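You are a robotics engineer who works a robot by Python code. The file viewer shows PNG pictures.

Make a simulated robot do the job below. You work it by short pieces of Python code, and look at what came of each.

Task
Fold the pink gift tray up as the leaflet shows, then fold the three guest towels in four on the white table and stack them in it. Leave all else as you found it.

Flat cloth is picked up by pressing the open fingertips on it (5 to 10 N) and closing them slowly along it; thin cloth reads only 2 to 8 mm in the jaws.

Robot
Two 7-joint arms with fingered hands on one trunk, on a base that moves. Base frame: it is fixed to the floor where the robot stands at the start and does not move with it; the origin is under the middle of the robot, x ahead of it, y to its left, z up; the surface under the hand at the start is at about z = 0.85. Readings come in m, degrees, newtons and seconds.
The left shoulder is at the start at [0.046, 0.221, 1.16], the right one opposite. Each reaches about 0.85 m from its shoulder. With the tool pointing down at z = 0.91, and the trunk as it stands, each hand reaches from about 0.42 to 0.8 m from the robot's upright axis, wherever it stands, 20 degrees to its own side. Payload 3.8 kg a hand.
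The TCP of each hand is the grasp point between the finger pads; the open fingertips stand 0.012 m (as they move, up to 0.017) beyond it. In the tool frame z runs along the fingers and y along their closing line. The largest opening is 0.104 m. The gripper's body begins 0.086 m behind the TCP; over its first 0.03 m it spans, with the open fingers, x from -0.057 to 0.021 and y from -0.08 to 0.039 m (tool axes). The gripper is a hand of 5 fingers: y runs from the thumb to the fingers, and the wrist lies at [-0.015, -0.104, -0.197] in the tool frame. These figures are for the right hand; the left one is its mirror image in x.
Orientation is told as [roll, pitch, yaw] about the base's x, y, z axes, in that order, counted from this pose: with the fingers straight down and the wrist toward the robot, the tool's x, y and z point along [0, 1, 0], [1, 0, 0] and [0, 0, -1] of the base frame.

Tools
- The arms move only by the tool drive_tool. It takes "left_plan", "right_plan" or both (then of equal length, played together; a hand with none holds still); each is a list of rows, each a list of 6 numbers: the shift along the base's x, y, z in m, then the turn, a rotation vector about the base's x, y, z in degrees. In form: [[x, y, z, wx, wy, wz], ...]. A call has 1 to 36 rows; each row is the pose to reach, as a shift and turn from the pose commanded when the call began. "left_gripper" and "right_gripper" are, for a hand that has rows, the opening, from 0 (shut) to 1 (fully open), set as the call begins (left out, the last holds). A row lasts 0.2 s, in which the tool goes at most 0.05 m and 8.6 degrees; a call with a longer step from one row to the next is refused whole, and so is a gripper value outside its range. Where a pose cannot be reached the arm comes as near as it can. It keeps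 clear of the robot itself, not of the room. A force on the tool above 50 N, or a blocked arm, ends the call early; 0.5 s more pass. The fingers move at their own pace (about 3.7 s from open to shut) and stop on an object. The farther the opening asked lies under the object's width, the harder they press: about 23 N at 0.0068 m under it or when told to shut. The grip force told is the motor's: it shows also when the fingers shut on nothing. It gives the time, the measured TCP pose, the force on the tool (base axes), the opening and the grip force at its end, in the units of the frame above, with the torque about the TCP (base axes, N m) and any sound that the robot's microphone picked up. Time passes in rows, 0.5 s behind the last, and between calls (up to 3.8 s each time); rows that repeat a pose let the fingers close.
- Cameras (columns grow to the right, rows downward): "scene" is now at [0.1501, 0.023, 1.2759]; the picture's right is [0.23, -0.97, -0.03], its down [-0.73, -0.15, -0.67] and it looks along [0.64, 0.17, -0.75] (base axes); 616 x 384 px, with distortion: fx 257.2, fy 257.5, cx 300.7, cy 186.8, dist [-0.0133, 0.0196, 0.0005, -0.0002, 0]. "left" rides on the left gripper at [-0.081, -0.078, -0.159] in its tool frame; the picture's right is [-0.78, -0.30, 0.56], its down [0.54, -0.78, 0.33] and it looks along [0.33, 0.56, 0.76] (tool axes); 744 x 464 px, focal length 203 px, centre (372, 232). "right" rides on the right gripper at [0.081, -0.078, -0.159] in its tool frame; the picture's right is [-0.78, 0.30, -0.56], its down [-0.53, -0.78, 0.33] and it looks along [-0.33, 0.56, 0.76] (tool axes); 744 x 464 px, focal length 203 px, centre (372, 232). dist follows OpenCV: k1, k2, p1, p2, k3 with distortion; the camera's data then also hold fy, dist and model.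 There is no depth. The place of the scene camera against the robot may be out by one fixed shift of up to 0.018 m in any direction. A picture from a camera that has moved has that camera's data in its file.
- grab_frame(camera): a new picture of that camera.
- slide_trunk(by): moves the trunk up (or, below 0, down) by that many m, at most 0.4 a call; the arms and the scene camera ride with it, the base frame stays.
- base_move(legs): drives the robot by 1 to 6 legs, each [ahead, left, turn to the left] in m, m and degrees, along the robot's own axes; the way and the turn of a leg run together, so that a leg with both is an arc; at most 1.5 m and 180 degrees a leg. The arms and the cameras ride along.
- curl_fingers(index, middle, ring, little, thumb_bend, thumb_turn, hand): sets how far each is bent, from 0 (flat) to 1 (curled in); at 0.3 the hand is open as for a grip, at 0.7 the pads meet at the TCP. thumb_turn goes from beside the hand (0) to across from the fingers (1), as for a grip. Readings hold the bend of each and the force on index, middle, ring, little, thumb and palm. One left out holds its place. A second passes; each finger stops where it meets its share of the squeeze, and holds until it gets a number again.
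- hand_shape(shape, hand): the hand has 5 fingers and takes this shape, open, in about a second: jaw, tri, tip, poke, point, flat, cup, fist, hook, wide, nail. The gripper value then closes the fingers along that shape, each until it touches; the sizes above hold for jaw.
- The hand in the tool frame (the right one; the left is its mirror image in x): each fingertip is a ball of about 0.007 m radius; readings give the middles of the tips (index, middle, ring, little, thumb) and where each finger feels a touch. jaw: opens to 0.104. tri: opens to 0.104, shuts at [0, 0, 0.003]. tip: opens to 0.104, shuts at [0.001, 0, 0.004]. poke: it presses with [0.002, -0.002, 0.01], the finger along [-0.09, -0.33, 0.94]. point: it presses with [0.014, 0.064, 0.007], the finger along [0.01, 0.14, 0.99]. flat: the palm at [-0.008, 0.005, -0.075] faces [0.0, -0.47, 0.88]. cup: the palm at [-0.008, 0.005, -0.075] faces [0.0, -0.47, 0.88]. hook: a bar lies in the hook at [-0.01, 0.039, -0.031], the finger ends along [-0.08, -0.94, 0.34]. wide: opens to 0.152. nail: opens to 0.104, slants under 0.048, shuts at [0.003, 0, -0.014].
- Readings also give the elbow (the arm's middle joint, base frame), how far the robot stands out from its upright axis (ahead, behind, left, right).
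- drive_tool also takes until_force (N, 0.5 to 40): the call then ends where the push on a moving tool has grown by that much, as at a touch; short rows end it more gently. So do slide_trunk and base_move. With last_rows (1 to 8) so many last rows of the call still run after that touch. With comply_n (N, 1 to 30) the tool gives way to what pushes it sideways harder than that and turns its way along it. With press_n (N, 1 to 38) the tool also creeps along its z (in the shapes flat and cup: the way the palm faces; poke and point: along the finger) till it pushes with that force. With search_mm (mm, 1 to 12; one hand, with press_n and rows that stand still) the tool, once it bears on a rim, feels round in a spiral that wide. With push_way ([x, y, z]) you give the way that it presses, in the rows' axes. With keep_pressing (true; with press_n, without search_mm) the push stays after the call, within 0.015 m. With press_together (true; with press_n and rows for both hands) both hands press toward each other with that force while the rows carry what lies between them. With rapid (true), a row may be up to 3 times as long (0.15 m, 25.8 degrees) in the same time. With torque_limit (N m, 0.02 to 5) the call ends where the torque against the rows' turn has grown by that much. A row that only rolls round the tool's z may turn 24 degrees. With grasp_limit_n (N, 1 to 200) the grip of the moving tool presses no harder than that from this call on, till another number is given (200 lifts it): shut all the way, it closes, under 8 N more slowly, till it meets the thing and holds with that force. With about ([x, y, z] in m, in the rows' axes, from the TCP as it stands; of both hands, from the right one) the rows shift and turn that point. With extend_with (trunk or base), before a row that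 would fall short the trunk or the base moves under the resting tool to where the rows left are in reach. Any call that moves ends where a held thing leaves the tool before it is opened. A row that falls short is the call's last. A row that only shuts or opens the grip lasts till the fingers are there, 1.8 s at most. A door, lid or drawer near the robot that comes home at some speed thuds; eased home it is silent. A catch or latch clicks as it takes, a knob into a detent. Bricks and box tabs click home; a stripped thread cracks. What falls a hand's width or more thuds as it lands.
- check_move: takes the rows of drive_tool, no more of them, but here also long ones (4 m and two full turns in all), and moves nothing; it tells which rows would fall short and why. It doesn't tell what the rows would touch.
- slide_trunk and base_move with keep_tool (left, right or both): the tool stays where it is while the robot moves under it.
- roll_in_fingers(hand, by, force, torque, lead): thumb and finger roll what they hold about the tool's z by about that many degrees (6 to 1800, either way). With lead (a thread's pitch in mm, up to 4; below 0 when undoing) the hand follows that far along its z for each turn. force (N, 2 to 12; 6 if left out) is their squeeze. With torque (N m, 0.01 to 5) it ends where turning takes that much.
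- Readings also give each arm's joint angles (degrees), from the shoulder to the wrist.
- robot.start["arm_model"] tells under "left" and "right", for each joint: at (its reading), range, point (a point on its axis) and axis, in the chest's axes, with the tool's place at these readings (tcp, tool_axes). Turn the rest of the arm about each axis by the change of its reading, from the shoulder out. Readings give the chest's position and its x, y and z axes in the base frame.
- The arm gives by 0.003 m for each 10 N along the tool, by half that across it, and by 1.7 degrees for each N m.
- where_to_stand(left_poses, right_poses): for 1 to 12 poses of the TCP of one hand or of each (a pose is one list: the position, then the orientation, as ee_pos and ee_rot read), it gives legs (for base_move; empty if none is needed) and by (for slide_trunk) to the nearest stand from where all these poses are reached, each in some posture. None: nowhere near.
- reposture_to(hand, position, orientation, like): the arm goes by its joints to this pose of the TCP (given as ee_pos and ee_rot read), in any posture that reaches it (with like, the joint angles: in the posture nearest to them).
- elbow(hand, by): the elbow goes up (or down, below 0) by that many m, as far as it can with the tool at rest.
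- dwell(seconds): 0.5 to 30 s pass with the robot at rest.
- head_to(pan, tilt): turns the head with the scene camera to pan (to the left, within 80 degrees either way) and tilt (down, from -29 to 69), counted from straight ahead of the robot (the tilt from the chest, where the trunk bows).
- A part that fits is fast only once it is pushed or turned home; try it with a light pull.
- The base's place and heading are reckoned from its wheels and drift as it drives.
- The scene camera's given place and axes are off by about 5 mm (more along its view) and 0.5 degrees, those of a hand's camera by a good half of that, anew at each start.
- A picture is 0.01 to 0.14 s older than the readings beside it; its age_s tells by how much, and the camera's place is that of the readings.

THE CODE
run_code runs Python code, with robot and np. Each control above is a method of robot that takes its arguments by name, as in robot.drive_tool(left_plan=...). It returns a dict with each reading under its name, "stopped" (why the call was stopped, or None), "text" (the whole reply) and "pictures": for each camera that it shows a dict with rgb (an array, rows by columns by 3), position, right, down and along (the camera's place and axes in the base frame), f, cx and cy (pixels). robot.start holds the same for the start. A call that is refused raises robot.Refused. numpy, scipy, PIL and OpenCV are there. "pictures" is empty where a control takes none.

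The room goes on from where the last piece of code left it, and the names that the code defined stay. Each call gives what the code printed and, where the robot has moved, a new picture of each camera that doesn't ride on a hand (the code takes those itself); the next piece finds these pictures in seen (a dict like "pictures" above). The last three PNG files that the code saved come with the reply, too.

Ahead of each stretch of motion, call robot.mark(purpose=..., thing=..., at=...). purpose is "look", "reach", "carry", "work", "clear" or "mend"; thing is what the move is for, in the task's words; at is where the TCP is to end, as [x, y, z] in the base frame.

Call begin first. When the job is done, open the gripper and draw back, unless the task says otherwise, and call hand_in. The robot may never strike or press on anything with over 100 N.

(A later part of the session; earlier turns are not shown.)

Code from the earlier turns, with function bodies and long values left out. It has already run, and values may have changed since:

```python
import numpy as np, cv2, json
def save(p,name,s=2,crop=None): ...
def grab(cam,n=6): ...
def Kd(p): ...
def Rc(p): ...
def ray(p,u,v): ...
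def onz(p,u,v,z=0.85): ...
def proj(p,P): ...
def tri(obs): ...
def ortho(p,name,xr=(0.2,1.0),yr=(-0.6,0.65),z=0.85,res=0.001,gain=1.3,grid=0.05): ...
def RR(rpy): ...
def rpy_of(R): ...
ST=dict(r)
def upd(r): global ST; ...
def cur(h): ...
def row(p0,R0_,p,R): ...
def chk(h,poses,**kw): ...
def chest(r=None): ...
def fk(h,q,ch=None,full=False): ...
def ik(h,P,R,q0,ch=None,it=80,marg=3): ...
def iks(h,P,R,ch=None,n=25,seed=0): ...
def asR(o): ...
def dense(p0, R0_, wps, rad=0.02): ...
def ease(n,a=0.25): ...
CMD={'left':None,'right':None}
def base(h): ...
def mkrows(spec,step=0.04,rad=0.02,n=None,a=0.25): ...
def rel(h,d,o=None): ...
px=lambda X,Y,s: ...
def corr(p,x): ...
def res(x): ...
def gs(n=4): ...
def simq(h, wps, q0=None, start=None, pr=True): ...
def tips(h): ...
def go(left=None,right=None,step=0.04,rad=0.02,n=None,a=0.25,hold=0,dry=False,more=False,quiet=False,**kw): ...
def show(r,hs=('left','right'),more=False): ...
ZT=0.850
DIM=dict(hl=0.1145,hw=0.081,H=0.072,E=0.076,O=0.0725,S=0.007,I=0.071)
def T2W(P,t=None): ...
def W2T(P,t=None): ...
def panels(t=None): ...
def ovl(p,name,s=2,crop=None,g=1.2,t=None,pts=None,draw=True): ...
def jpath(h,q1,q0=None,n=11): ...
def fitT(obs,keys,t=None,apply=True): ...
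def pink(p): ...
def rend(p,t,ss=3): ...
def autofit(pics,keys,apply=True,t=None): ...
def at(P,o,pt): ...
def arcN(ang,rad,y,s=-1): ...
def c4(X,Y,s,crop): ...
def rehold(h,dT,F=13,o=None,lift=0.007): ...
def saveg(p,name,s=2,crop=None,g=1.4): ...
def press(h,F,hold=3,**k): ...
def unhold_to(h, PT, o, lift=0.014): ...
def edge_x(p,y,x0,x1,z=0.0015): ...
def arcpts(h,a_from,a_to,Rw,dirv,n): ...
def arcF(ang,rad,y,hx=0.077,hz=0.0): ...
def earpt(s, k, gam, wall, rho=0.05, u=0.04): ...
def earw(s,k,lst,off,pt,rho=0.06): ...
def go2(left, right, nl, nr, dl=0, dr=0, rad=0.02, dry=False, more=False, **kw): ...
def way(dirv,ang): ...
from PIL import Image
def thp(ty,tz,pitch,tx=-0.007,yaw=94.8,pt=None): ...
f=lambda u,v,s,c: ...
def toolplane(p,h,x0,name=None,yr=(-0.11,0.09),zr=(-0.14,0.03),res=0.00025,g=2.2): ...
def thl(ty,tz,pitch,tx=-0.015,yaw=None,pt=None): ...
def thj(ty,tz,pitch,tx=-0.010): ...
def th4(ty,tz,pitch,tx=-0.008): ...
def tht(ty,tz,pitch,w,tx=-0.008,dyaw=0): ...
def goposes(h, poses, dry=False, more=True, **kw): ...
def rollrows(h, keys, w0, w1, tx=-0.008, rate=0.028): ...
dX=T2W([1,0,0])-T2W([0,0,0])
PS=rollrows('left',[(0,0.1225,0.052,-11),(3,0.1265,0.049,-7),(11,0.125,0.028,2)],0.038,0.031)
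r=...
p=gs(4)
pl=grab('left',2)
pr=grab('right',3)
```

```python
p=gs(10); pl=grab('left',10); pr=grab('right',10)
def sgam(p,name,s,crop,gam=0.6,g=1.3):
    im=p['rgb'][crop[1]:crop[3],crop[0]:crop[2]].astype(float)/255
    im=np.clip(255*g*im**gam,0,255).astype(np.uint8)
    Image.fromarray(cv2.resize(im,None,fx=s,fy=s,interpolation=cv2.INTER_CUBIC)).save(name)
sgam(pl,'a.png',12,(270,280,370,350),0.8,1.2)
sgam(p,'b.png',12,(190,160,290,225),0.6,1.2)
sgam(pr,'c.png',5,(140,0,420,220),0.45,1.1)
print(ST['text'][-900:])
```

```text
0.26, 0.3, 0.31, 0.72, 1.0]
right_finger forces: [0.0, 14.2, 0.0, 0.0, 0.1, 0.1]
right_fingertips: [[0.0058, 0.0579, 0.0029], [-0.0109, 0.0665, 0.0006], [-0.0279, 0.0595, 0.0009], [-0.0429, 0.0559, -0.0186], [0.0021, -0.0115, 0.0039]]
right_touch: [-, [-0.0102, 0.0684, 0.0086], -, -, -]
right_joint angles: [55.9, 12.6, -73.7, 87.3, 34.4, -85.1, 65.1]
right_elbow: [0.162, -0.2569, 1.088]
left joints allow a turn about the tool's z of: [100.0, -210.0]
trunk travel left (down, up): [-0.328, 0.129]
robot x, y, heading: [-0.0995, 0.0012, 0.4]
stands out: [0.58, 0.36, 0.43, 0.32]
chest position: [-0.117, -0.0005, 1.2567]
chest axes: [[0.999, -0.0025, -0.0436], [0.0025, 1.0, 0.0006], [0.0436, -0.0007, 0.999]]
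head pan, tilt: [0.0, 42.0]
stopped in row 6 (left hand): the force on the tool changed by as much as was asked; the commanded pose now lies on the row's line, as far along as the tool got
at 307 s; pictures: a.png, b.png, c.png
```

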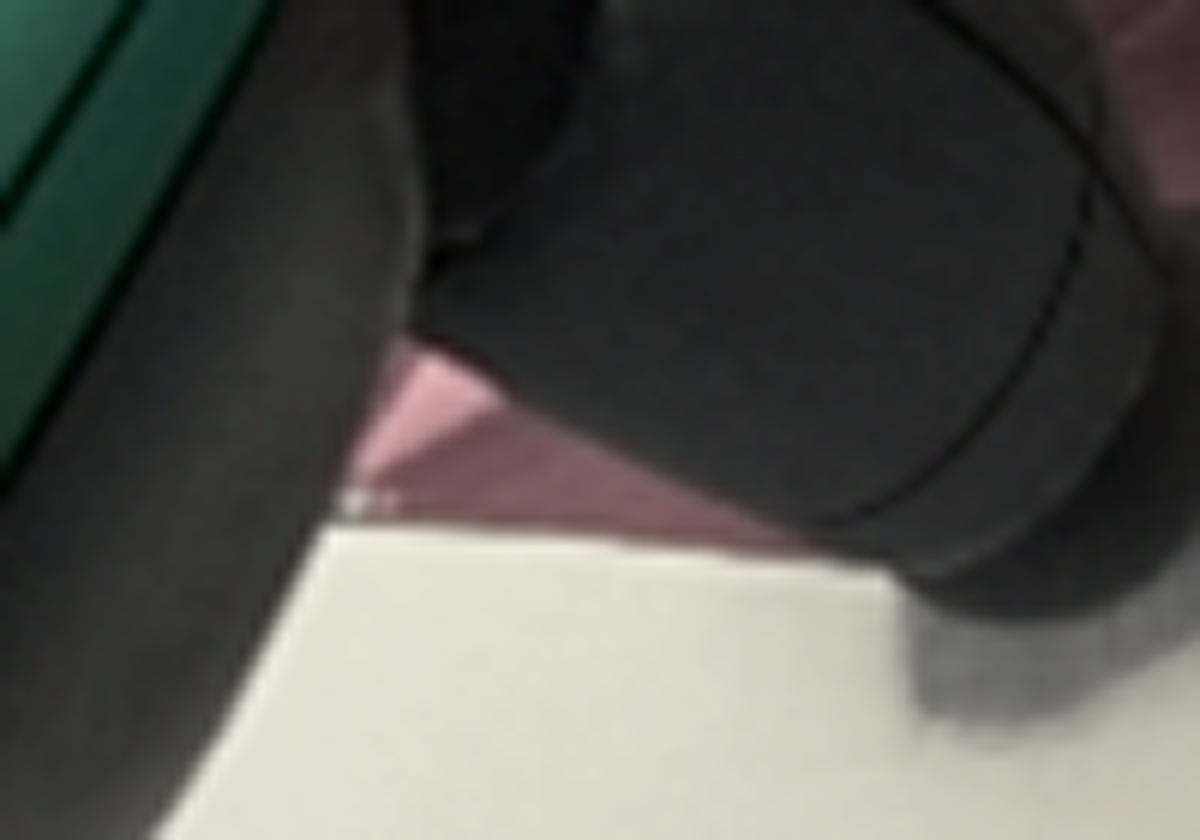

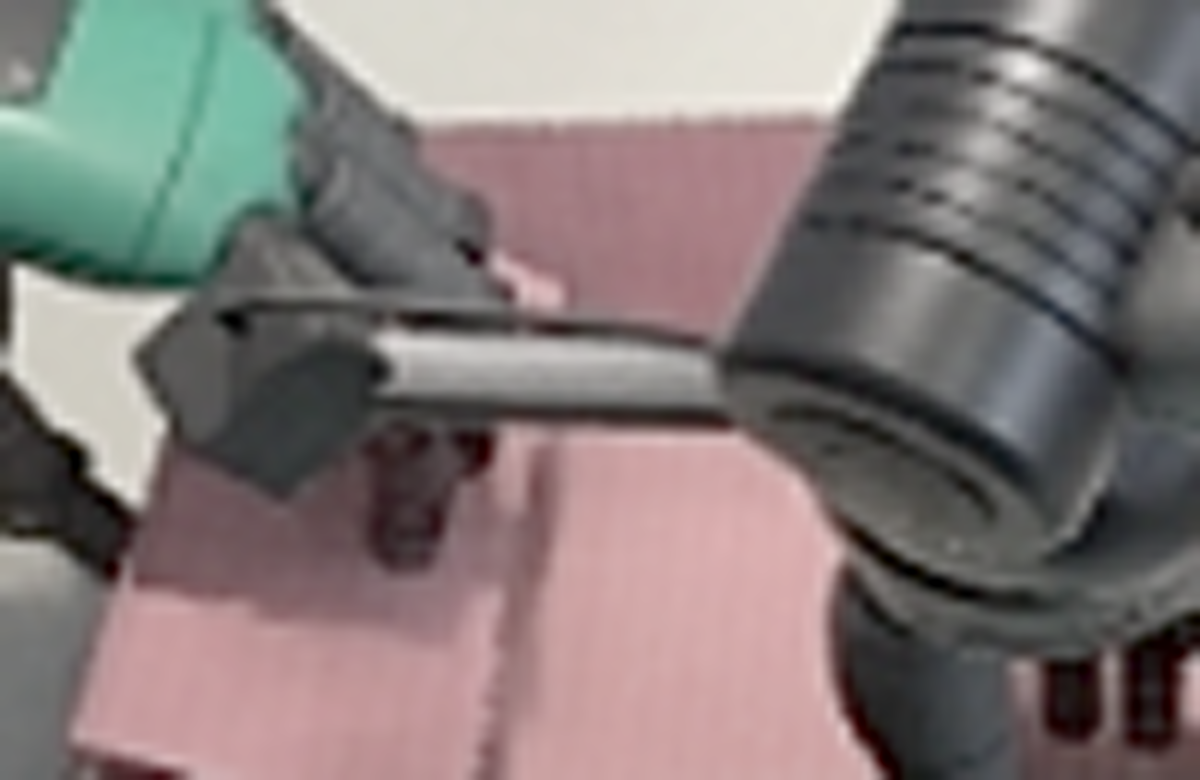

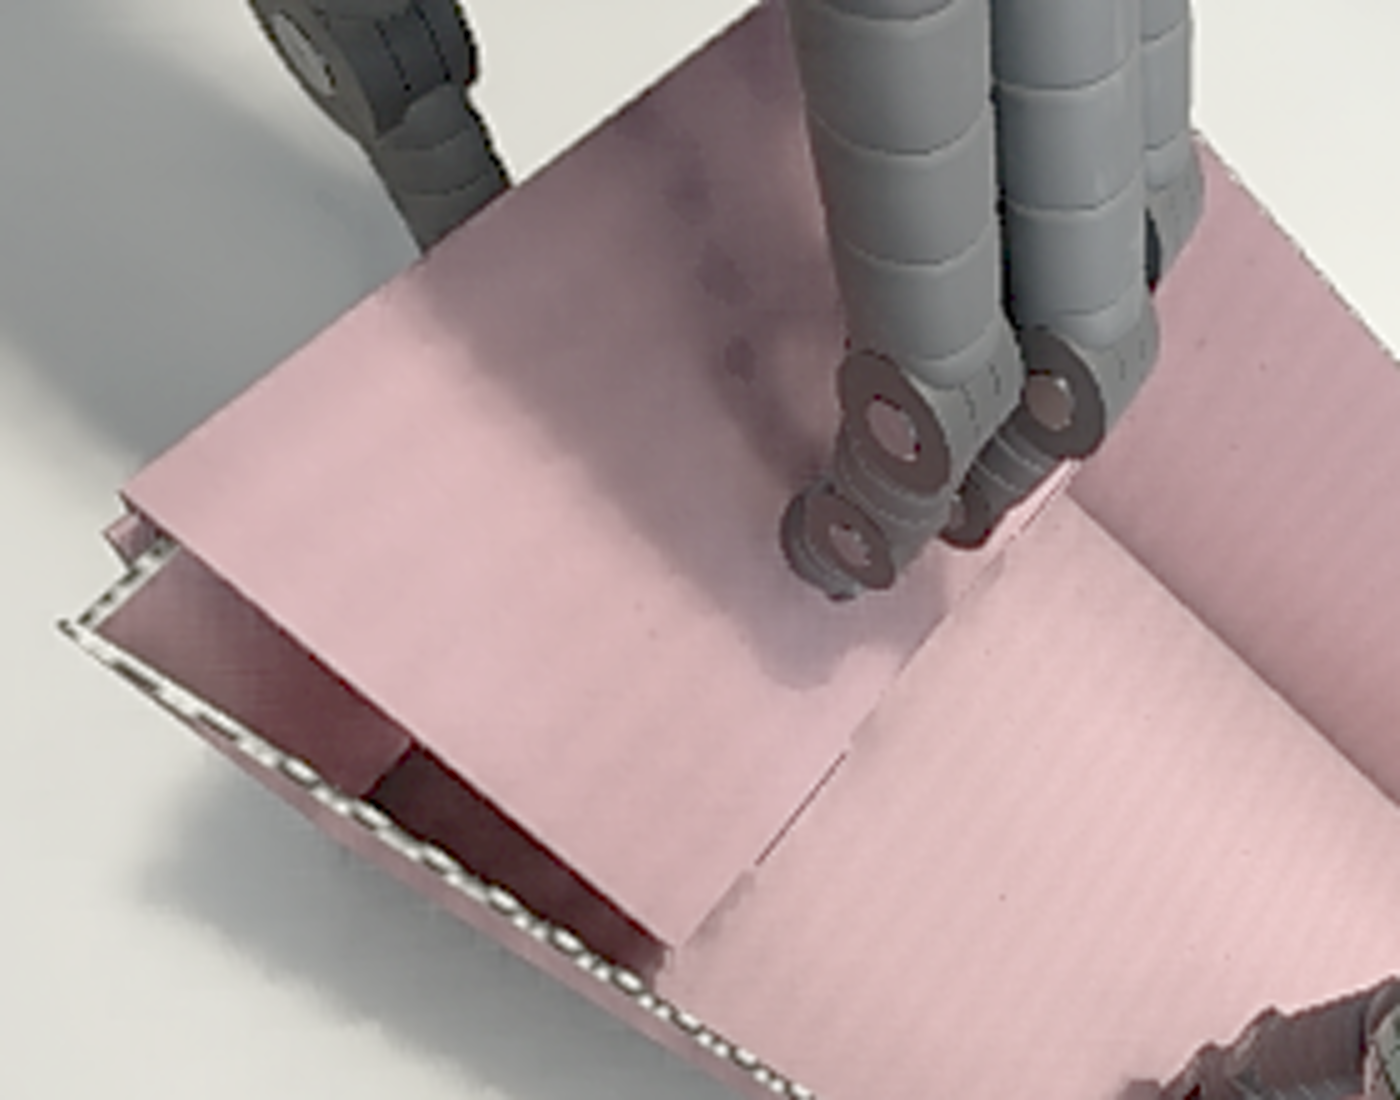

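```python
def panels2(t):
    # like panels, with the strip's own angle (Ls, Rs)
    out=panels(t); D=DIM; hl,hw=D['hl'],D['hw']; z0=np.array([0,0,0.001]); X,Y,Z=np.eye(3)
    for nm,k in (('L',1),('R',-1)):
        a=np.radians(t[nm]); b=np.radians(t[nm+'i']); s=np.radians(t.get(nm+'s',t[nm+'i']/2)); d=lambda a:k*np.cos(a)*Y+np.sin(a)*Z
        p1=z0+k*hl*Y+D['O']*d(a); p2=p1+D['S']*d(a+s); p3=p2+D['I']*d(a+b); w=hw-0.003
        out[nm+'i']=T2W([p2+w*X,p3+w*X,p3-w*X,p2-w*X],t)
    return out
cc=(140,0)
for nm,uv,z in [('far crease end',(1070,492),0.002),('far crease 2',(1400,790),0.002)]:
    print(nm,W2T(onz(pr,*f(*uv,5,cc),ZT+z)).round(4))
for uv in [(1197,130),(1400,362)]:
    print('far top',[W2T(onz(pr,*f(*uv,5,cc),ZT+z)).round(4) for z in (0.072,)])
print('near top corner',W2T(onz(pr,*f(60,624,5,cc),ZT+0.072)).round(4))
print('near top 2',W2T(onz(pr,*f(810,1098,5,cc),ZT+0.072)).round(4))
print('ear top',W2T(onz(pr,*f(170,545,5,cc),ZT+0.074)).round(4))
print('outer corner',W2T(onz(pr,*f(105,537,5,cc),ZT+0.0735)).round(4))
def onx(p,u,v,x):
    w=ray(p,u,v); o=np.array(p['position']); s=(x-W2T(o)[0])/(w@dX); return W2T(o+s*w)
xo=W2T(onz(pr,*f(105,537,5,cc),ZT+0.0735))[0]
for nm,uv in [('inner top',(120,494)),('inner tip',(678,950)),('strip root',(135,520))]: print(nm,onx(pr,*f(*uv,5,cc),xo+0.003).round(4))
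print(W2T(np.array(pr['position'])))
sgam(pr,'c.png',16,(140,80,200,140),0.6,1.1)
```

```text
far crease end [0.0812 0.0546 0.002 ]
far crease 2 [ 0.0826 -0.0528  0.002 ]
far top [array([0.0882, 0.0649, 0.072 ])]
far top [array([0.0876, 0.0161, 0.072 ])]
near top corner [-0.0857  0.113   0.072 ]
near top 2 [-0.0874  0.0325  0.072 ]
ear top [-0.0736  0.1109  0.074 ]
outer corner [-0.0764  0.1149  0.0735]
inner top [-0.0734  0.1139  0.0778]
inner tip [-0.0734  0.0571  0.0471]
strip root [-0.0734  0.1142  0.0739]
[-0.11639249  0.03700199  0.1999    ]
at 307 s; pictures: c.png
```

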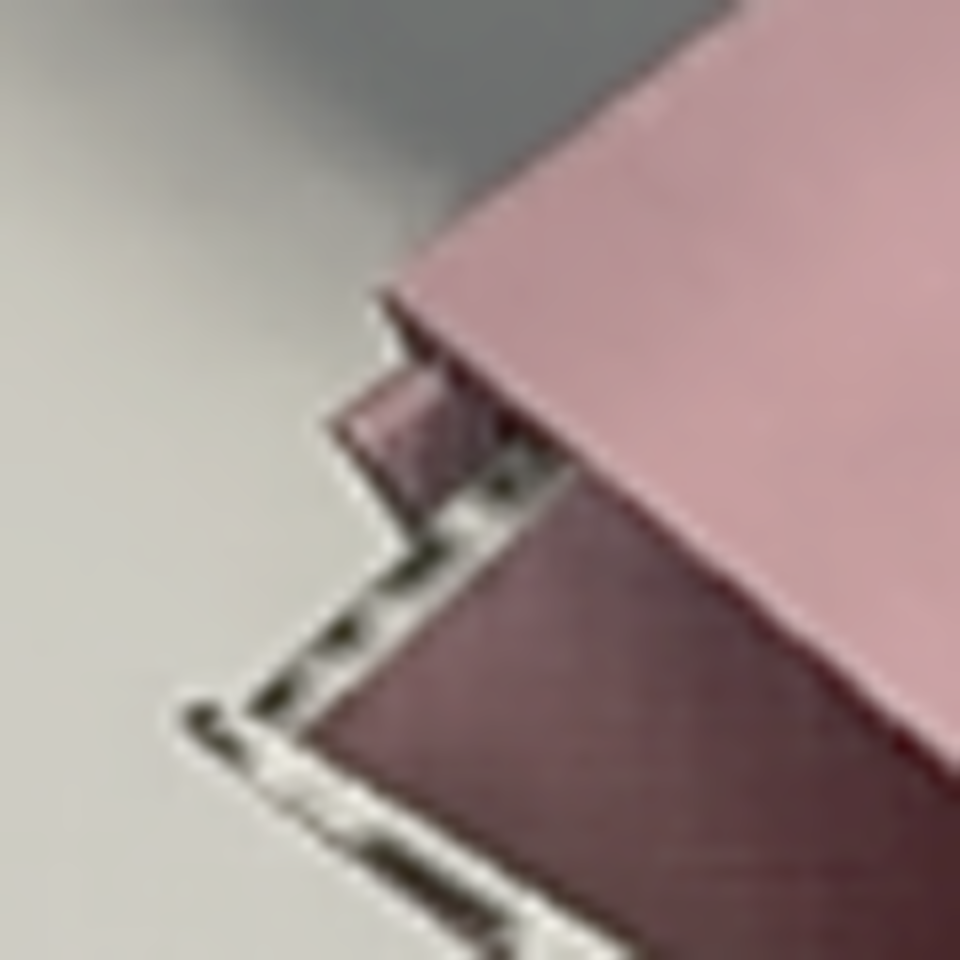

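```python
CMD['left']=None
PS=rollrows('left',[(0,0.1264,0.0515,-7),(3,0.1235,0.053,-19),(7,0.1205,0.054,-38)],0.042,0.042)
robot.mark(purpose='mend',thing='pink gift tray: far left ear',at=[float(v) for v in PS[-1][0]])
r=goposes('left',PS,left_gripper=0.40)
print(W2T(tips('left')).round(4))
r=upd(robot.curl_fingers(thumb_bend=0.74,hand='right')); show(r,('right',),True)
CMD['right']=None
r=press('right',15,hold=1)
p=gs(4); ovl(p,'s_ovl.png',5,(100,110,360,280),draw=False)
pl=grab('left',4); sgam(pl,'l_full.png',4,(260,130,540,380),0.8,1.3)
pr=grab('right',4); sgam(pr,'c.png',5,(140,0,420,220),0.45,1.1)
```

```text
t 309.1 stopped: 
  left pos [0.4215, 0.2065, 0.9232] rot [-0.4, -37.6, -85.9] F [-0.1, 0.3, -0.7] T [-0.03, 0.02, -0.05] w 0.0434 g 0.0 ff [0.0, 0.1, 0.0, 0.1, 0.8, 0.0]
    q [38.5, 24.8, -6.8, 50.9, 98.2, -95.7, -93.8] elb [0.106, 0.3399, 1.056] tips [[-0.0067, 0.0278, 0.0037], [0.011, 0.0282, 0.0044], [0.0274, 0.0288, 0.0002], [0.0431, 0.0321, -0.0121], [0.0, -0.0304, 0.0031]] bend [0.54, 0.54, 0.54, 0.54, 0.53, 1.0]
  * left_touch [None, None, None, None, [0.0, -0.0252, 0.0071]]
  * right_still pressing with 15
  * right_touch [None, [-0.01, 0.0693, 0.008], None, None, None]
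[[-0.0138  0.0783  0.0873]
 [ 0.0039  0.0776  0.0869]
 [ 0.0203  0.0797  0.0905]
 [ 0.036   0.0846  0.1021]
 [-0.0074  0.1248  0.0522]]
t 310.1 stopped: 
  right pos [0.3534, 0.0547, 0.8762] rot [-0.2, 15.4, 2.9] F [-2.2, -0.3, 15.2] T [-0.11, -1.03, -0.03] w 0.0476 g 8.0 ff [0.1, 15.5, 0.0, 0.0, 0.7, 0.1]
    q [55.8, 12.6, -73.7, 87.3, 34.3, -85.1, 65.2] elb [0.162, -0.2579, 1.088] tips [[0.0058, 0.0579, 0.0029], [-0.0117, 0.0663, 0.0007], [-0.0279, 0.0595, 0.0009], [-0.0429, 0.0559, -0.0186], [0.0029, -0.004, 0.0011]] bend [0.31, 0.26, 0.3, 0.31, 0.71, 1.0]
  * left_mean force [-0.25, 0.38, -0.34]
  * left_touch [None, [0.0154, 0.0265, 0.0119], None, None, [0.0002, -0.023, 0.0079]]
  * right_mean force [-2.16, -0.52, 15.1]
  * right_touch [None, [-0.0104, 0.0695, 0.0082], None, None, [0.0034, 0.0013, -0.0027]]
t 311.0 stopped: 
  right pos [0.3518, 0.0545, 0.8761] rot [-0.2, 15.4, 3.0] F [-5.9, -1.9, 16.1] T [-0.1, -1.08, -0.02] w 0.0403 g 10.6 ff [0.0, 16.4, 0.0, 0.0, 5.0, 0.0]
  * left_mean force [0.2, -0.03, -0.25]
  * left_touch [None, None, None, None, [0.0, -0.0238, 0.0076]]
  * right_mean force [-5.3, -1.46, 15.68]
  * right_still pressing with 15
  * right_touch [None, [-0.0102, 0.0708, 0.0075], None, None, [0.0043, 0.009, -0.0029]]
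at 311 s; pictures: scene, s_ovl.png, l_full.png, c.png
```

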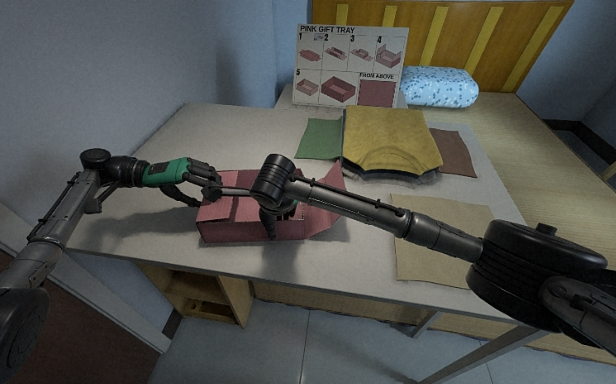

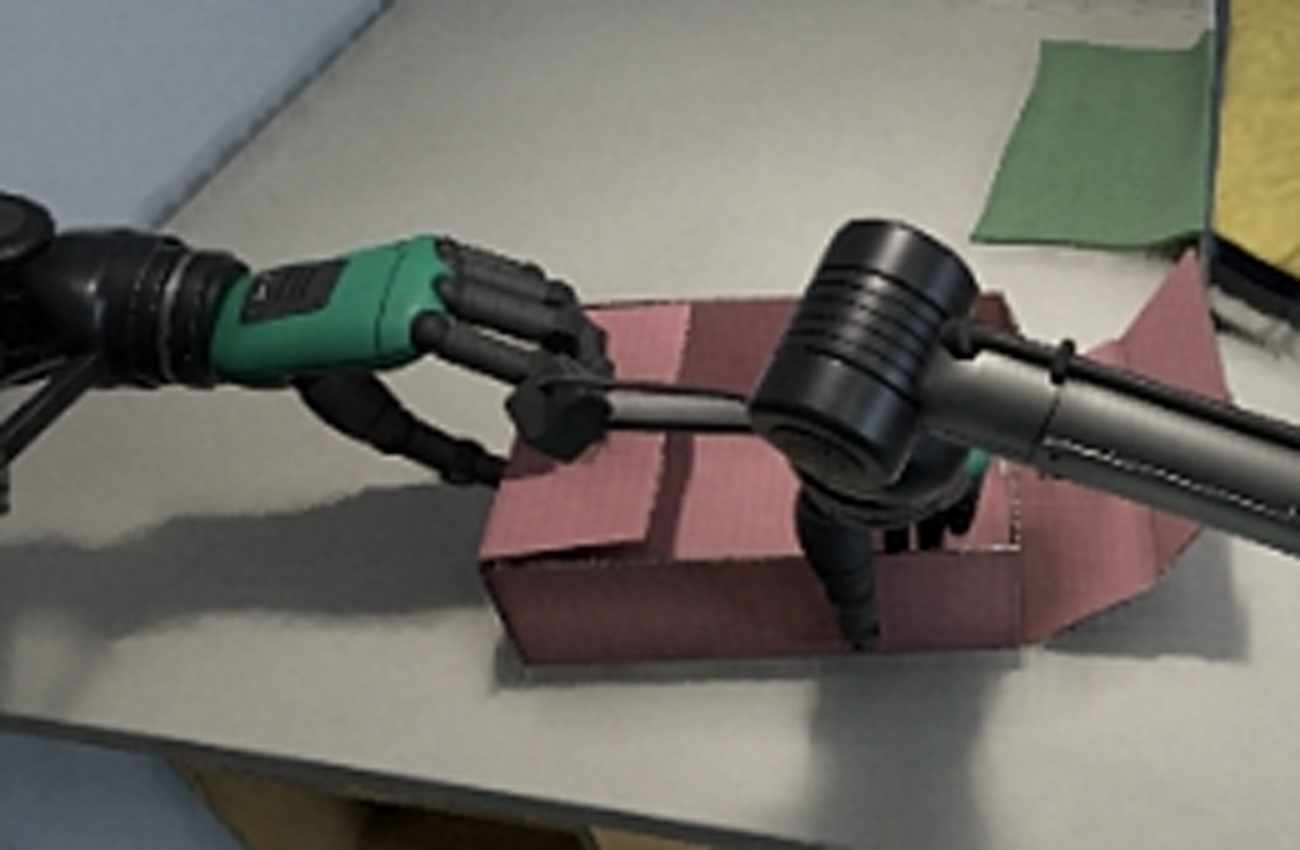

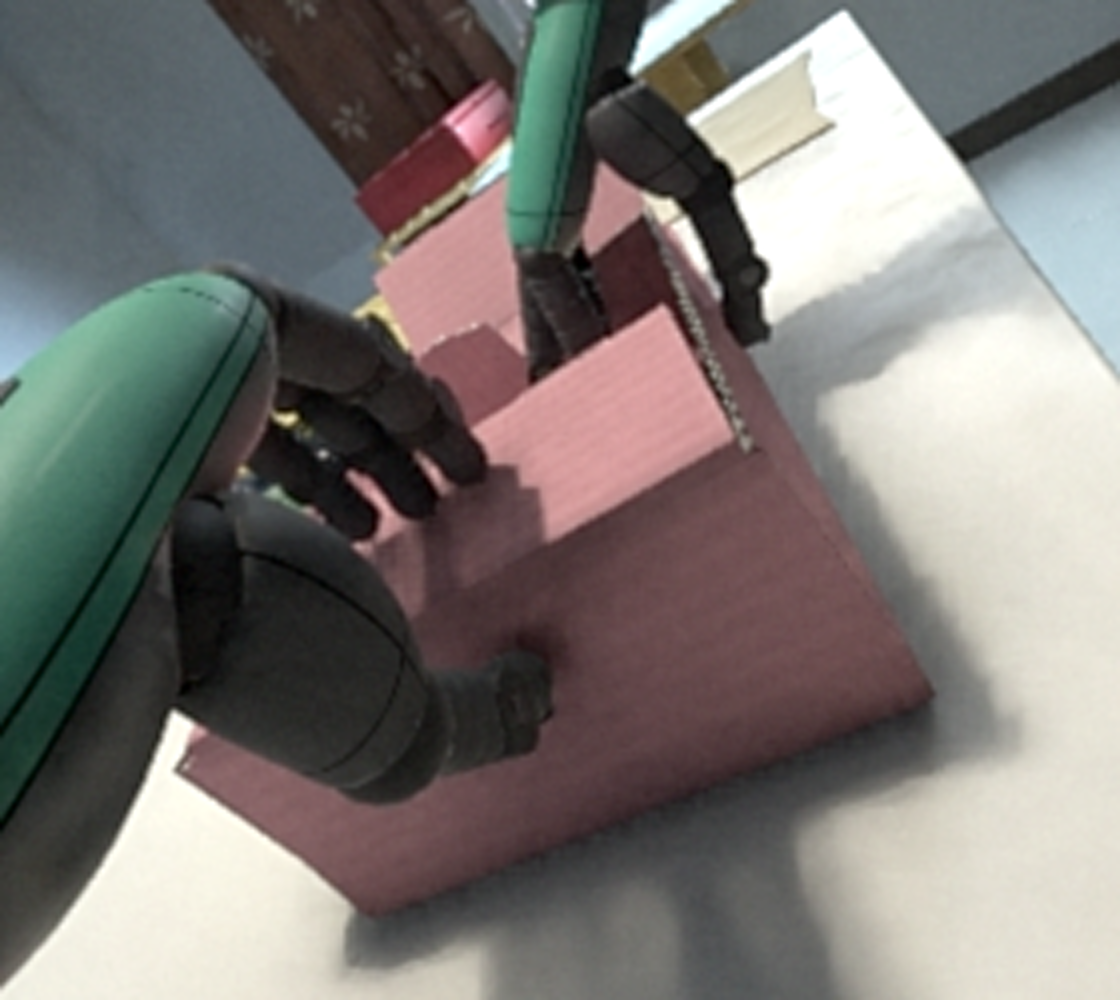

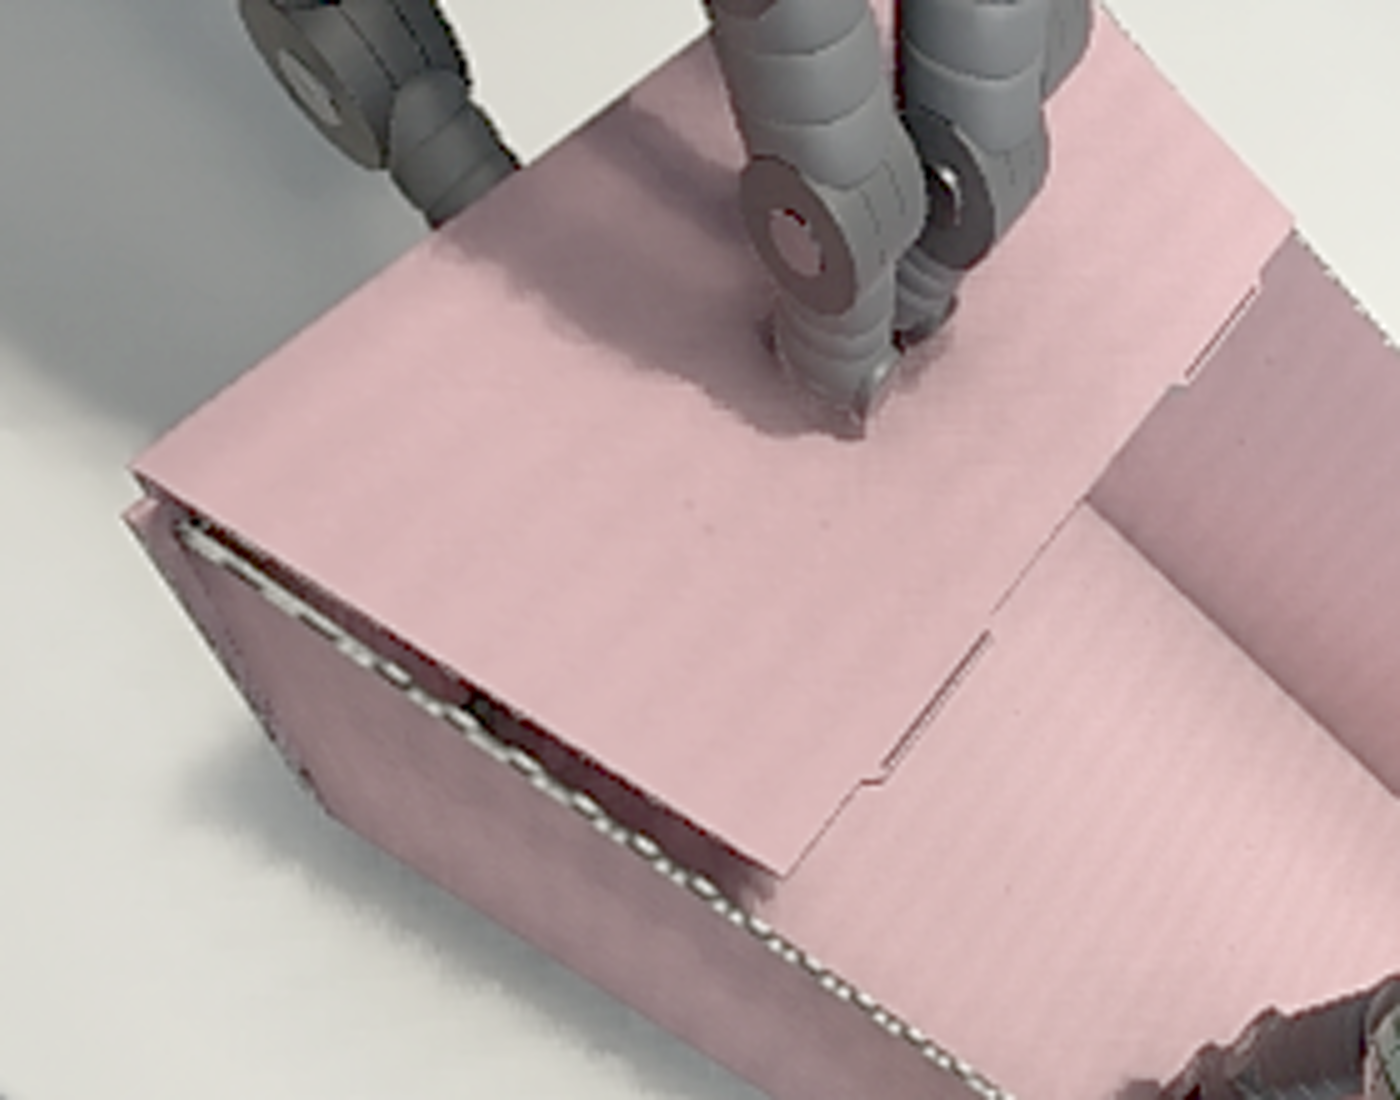

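```python
CMD['left']=None
PS=rollrows('left',[(0,0.1235,0.053,-37.6),(4,0.1225,0.052,-24),(12,0.123,0.049,6)],0.042,0.042)
robot.mark(purpose='work',thing='pink gift tray: left inner wall',at=[float(v) for v in PS[-1][0]])
r=goposes('left',PS,until_force=9)
print(W2T(tips('left')).round(4)); show(r,('right',))
p=gs(4); ovl(p,'s_ovl.png',5,(100,110,360,280),draw=False)
pl=grab('left',4); sgam(pl,'l_full.png',4,(260,130,540,380),0.8,1.3)
pr=grab('right',4); sgam(pr,'c.png',5,(140,0,420,220),0.45,1.1)
```

```text
t 313.9 stopped: 
  left pos [0.4218, 0.1972, 0.9012] rot [0.4, 5.6, -86.1] F [0.3, -1.2, 4.4] T [-0.16, -0.01, -0.07] w 0.0432 g 0.0 ff [0.0, 5.5, 0.0, 0.0, 1.2, 0.0]
    q [41.6, 28.4, -26.7, 73.7, 68.2, -89.8, -68.8] elb [0.112, 0.348, 1.0669] tips [[-0.0067, 0.0278, 0.0037], [0.011, 0.0282, 0.0044], [0.0274, 0.0288, 0.0002], [0.0431, 0.0321, -0.0121], [-0.0001, -0.0293, 0.0037]] bend [0.54, 0.54, 0.54, 0.54, 0.53, 1.0]
  * left_touch [None, [0.0147, 0.0269, 0.0111], None, None, [-0.0001, -0.0229, 0.0022]]
  * right_still pressing with 15
  * right_touch [None, [-0.0103, 0.0712, 0.0078], None, None, [0.0038, 0.0096, -0.003]]
[[-0.0142  0.066   0.0448]
 [ 0.0035  0.0657  0.0441]
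 [ 0.0199  0.0647  0.0484]
 [ 0.0355  0.0603  0.0604]
 [-0.0077  0.1228  0.0504]]
t 313.9 stopped: 
  right pos [0.3519, 0.0542, 0.8761] rot [-0.1, 15.3, 3.0] F [-5.2, -1.3, 15.5] T [-0.12, -1.07, 0.0] w 0.0406 g 10.0 ff [0.0, 16.1, 0.0, 0.1, 4.9, 0.1]
  * left_touch [None, [0.0147, 0.0269, 0.0111], None, None, [-0.0001, -0.0229, 0.0022]]
  * right_still pressing with 15
  * right_touch [None, [-0.0103, 0.0712, 0.0078], None, None, [0.0038, 0.0096, -0.003]]
at 314 s; pictures: scene, s_ovl.png, l_full.png, c.png
```

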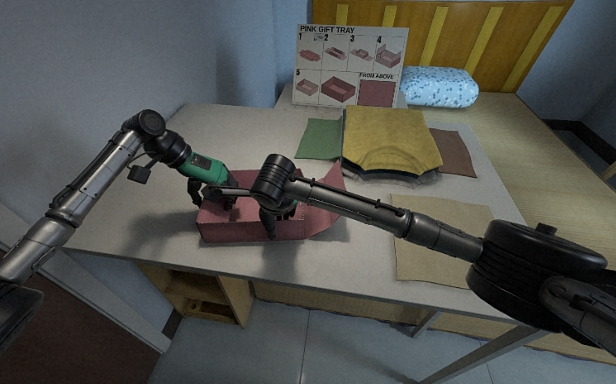

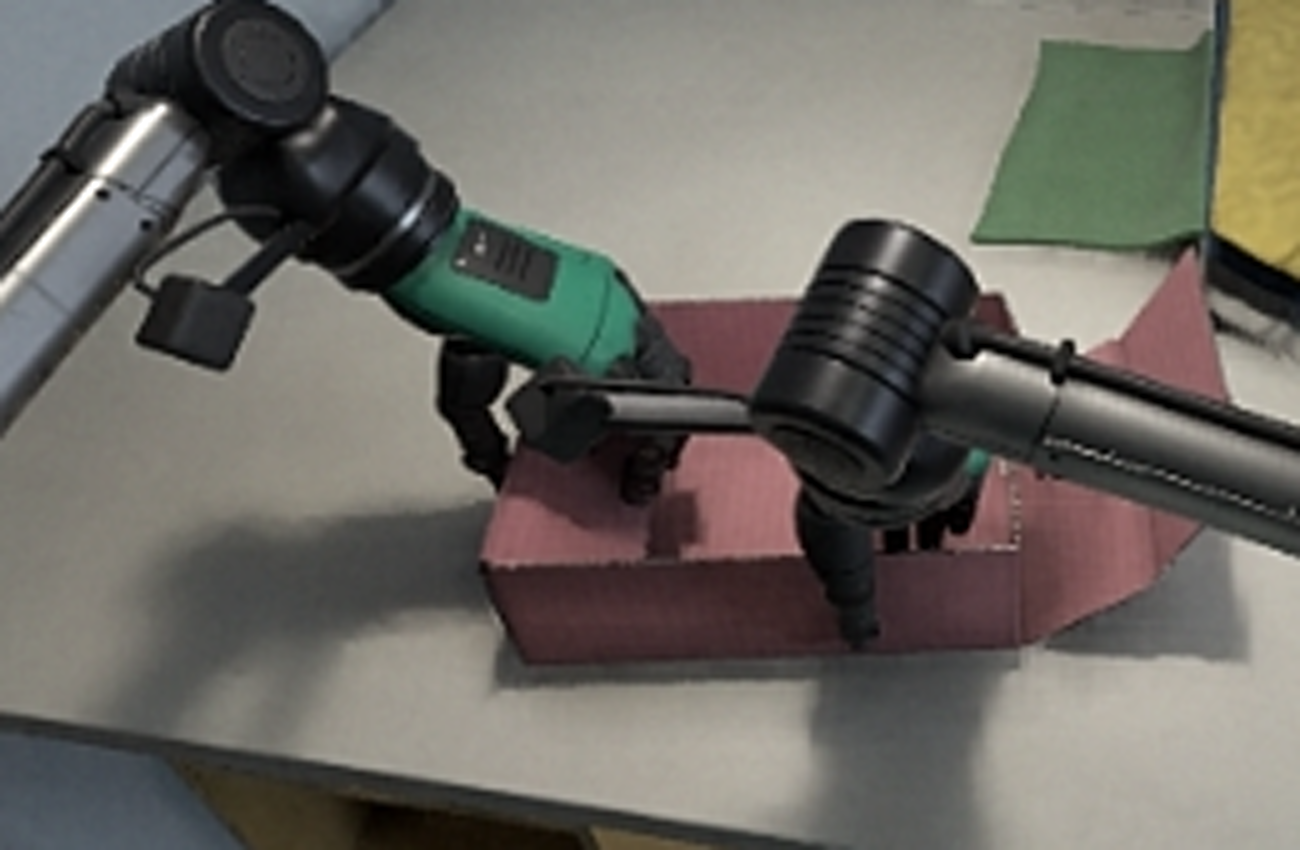

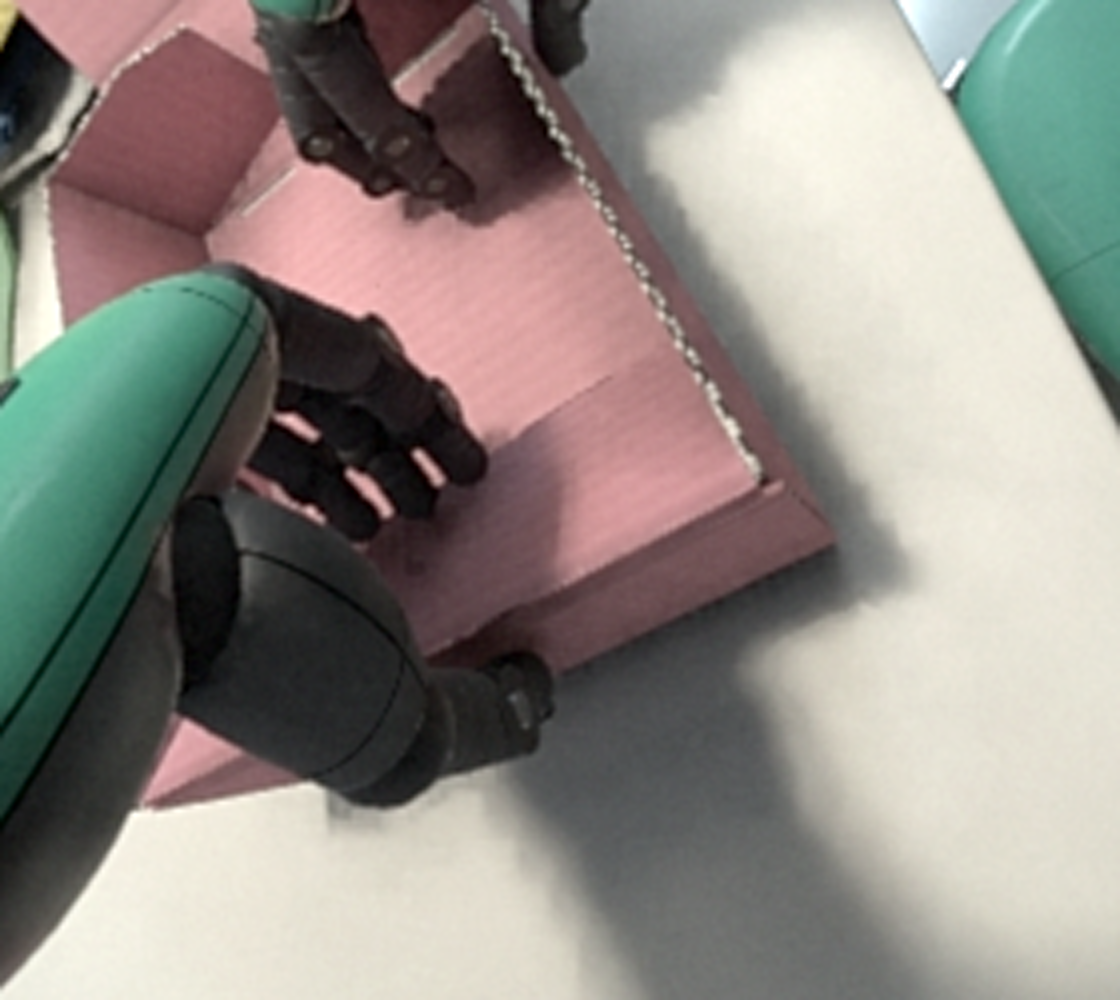

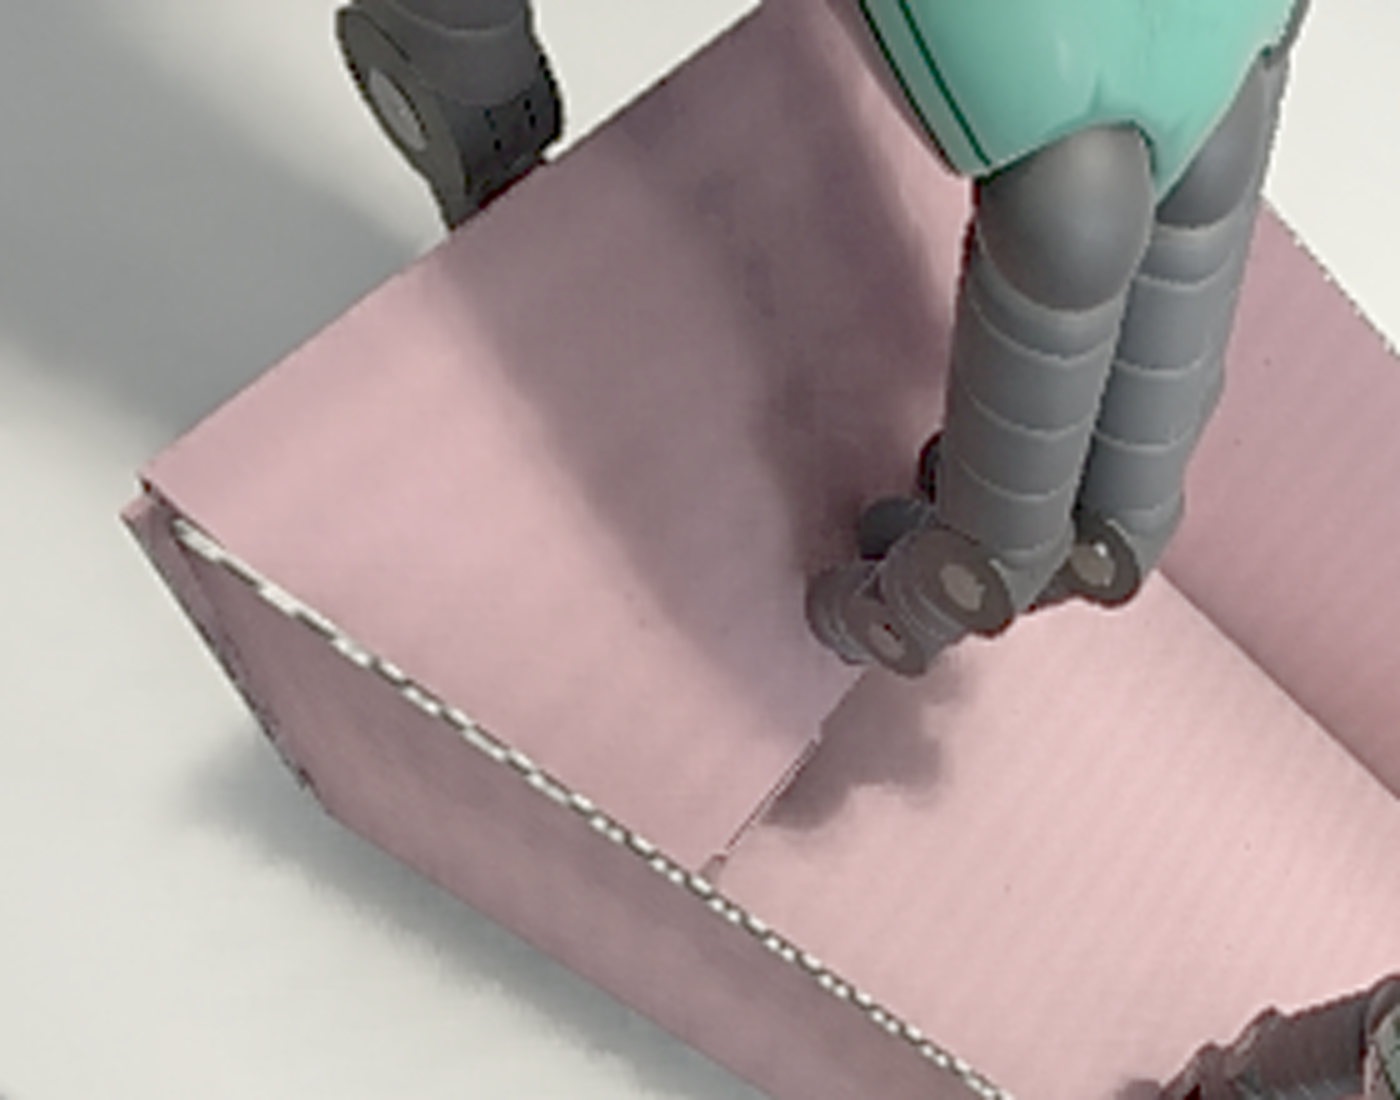

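```python
PS=rollrows('left',[(0,0.123,0.049,6),(3,0.1235,0.044,7),(9,0.1235,0.029,8)],0.042,0.029)
robot.mark(purpose='work',thing='pink gift tray: left inner wall',at=[float(v) for v in PS[-1][0]])
r=goposes('left',PS,left_gripper=0.27,until_force=16,grasp_limit_n=14)
print(W2T(tips('left')).round(4)); show(r,('right',))
p=gs(4); ovl(p,'s_ovl.png',5,(100,110,360,280),draw=False)
pl=grab('left',4); sgam(pl,'l_full.png',4,(260,130,540,380),0.8,1.3)
pr=grab('right',4); sgam(pr,'c.png',5,(140,0,420,220),0.45,1.1)
```

```text
t 316.4 stopped: stopped in row 9 (left hand): the force on the tool changed by as much as was asked; the commanded pose now li
  left pos [0.4226, 0.1991, 0.8935] rot [0.8, 6.5, -86.3] F [0.3, -1.8, 1.8] T [-0.07, 0.05, -0.07] w 0.04 g 5.4 ff [2.3, 2.1, 0.8, 0.0, 3.5, 0.1]
    q [41.4, 28.3, -27.3, 73.2, 67.3, -89.0, -69.5] elb [0.111, 0.3469, 1.0661] tips [[-0.0058, 0.0264, 0.0037], [0.0111, 0.0296, 0.0034], [0.0271, 0.0261, 0.0009], [0.0424, 0.0235, -0.012], [-0.0005, -0.0274, 0.0034]] bend [0.56, 0.53, 0.57, 0.59, 0.55, 1.0]
  * left_touch [[-0.0062, 0.0218, 0.0082], [0.0143, 0.0276, 0.0116], [0.0313, 0.0228, 0.0075], None, [-0.0001, -0.0209, 0.0018]]
  * right_still pressing with 15
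  * right_touch [None, [-0.0097, 0.0715, 0.0074], None, None, [0.0027, 0.0085, -0.0041]]
[[-0.0124  0.0694  0.0368]
 [ 0.0045  0.0661  0.0369]
 [ 0.0204  0.0693  0.04  ]
 [ 0.0356  0.0703  0.0533]
 [-0.0071  0.1228  0.0432]]
t 316.4 stopped: stopped in row 9 (left hand): the force on the tool changed by as much as was asked; the commanded pose now li
  right pos [0.3516, 0.0543, 0.876] rot [-0.1, 15.3, 3.0] F [-5.8, -0.9, 15.7] T [-0.12, -1.07, 0.02] w 0.0403 g 11.0 ff [0.0, 15.5, 0.0, 0.1, 6.0, 0.1]
  * left_touch [[-0.0062, 0.0218, 0.0082], [0.0143, 0.0276, 0.0116], [0.0313, 0.0228, 0.0075], None, [-0.0001, -0.0209, 0.0018]]
  * right_still pressing with 15
  * right_touch [None, [-0.0097, 0.0715, 0.0074], None, None, [0.0027, 0.0085, -0.0041]]
at 316 s; pictures: scene, s_ovl.png, l_full.png, c.png
```

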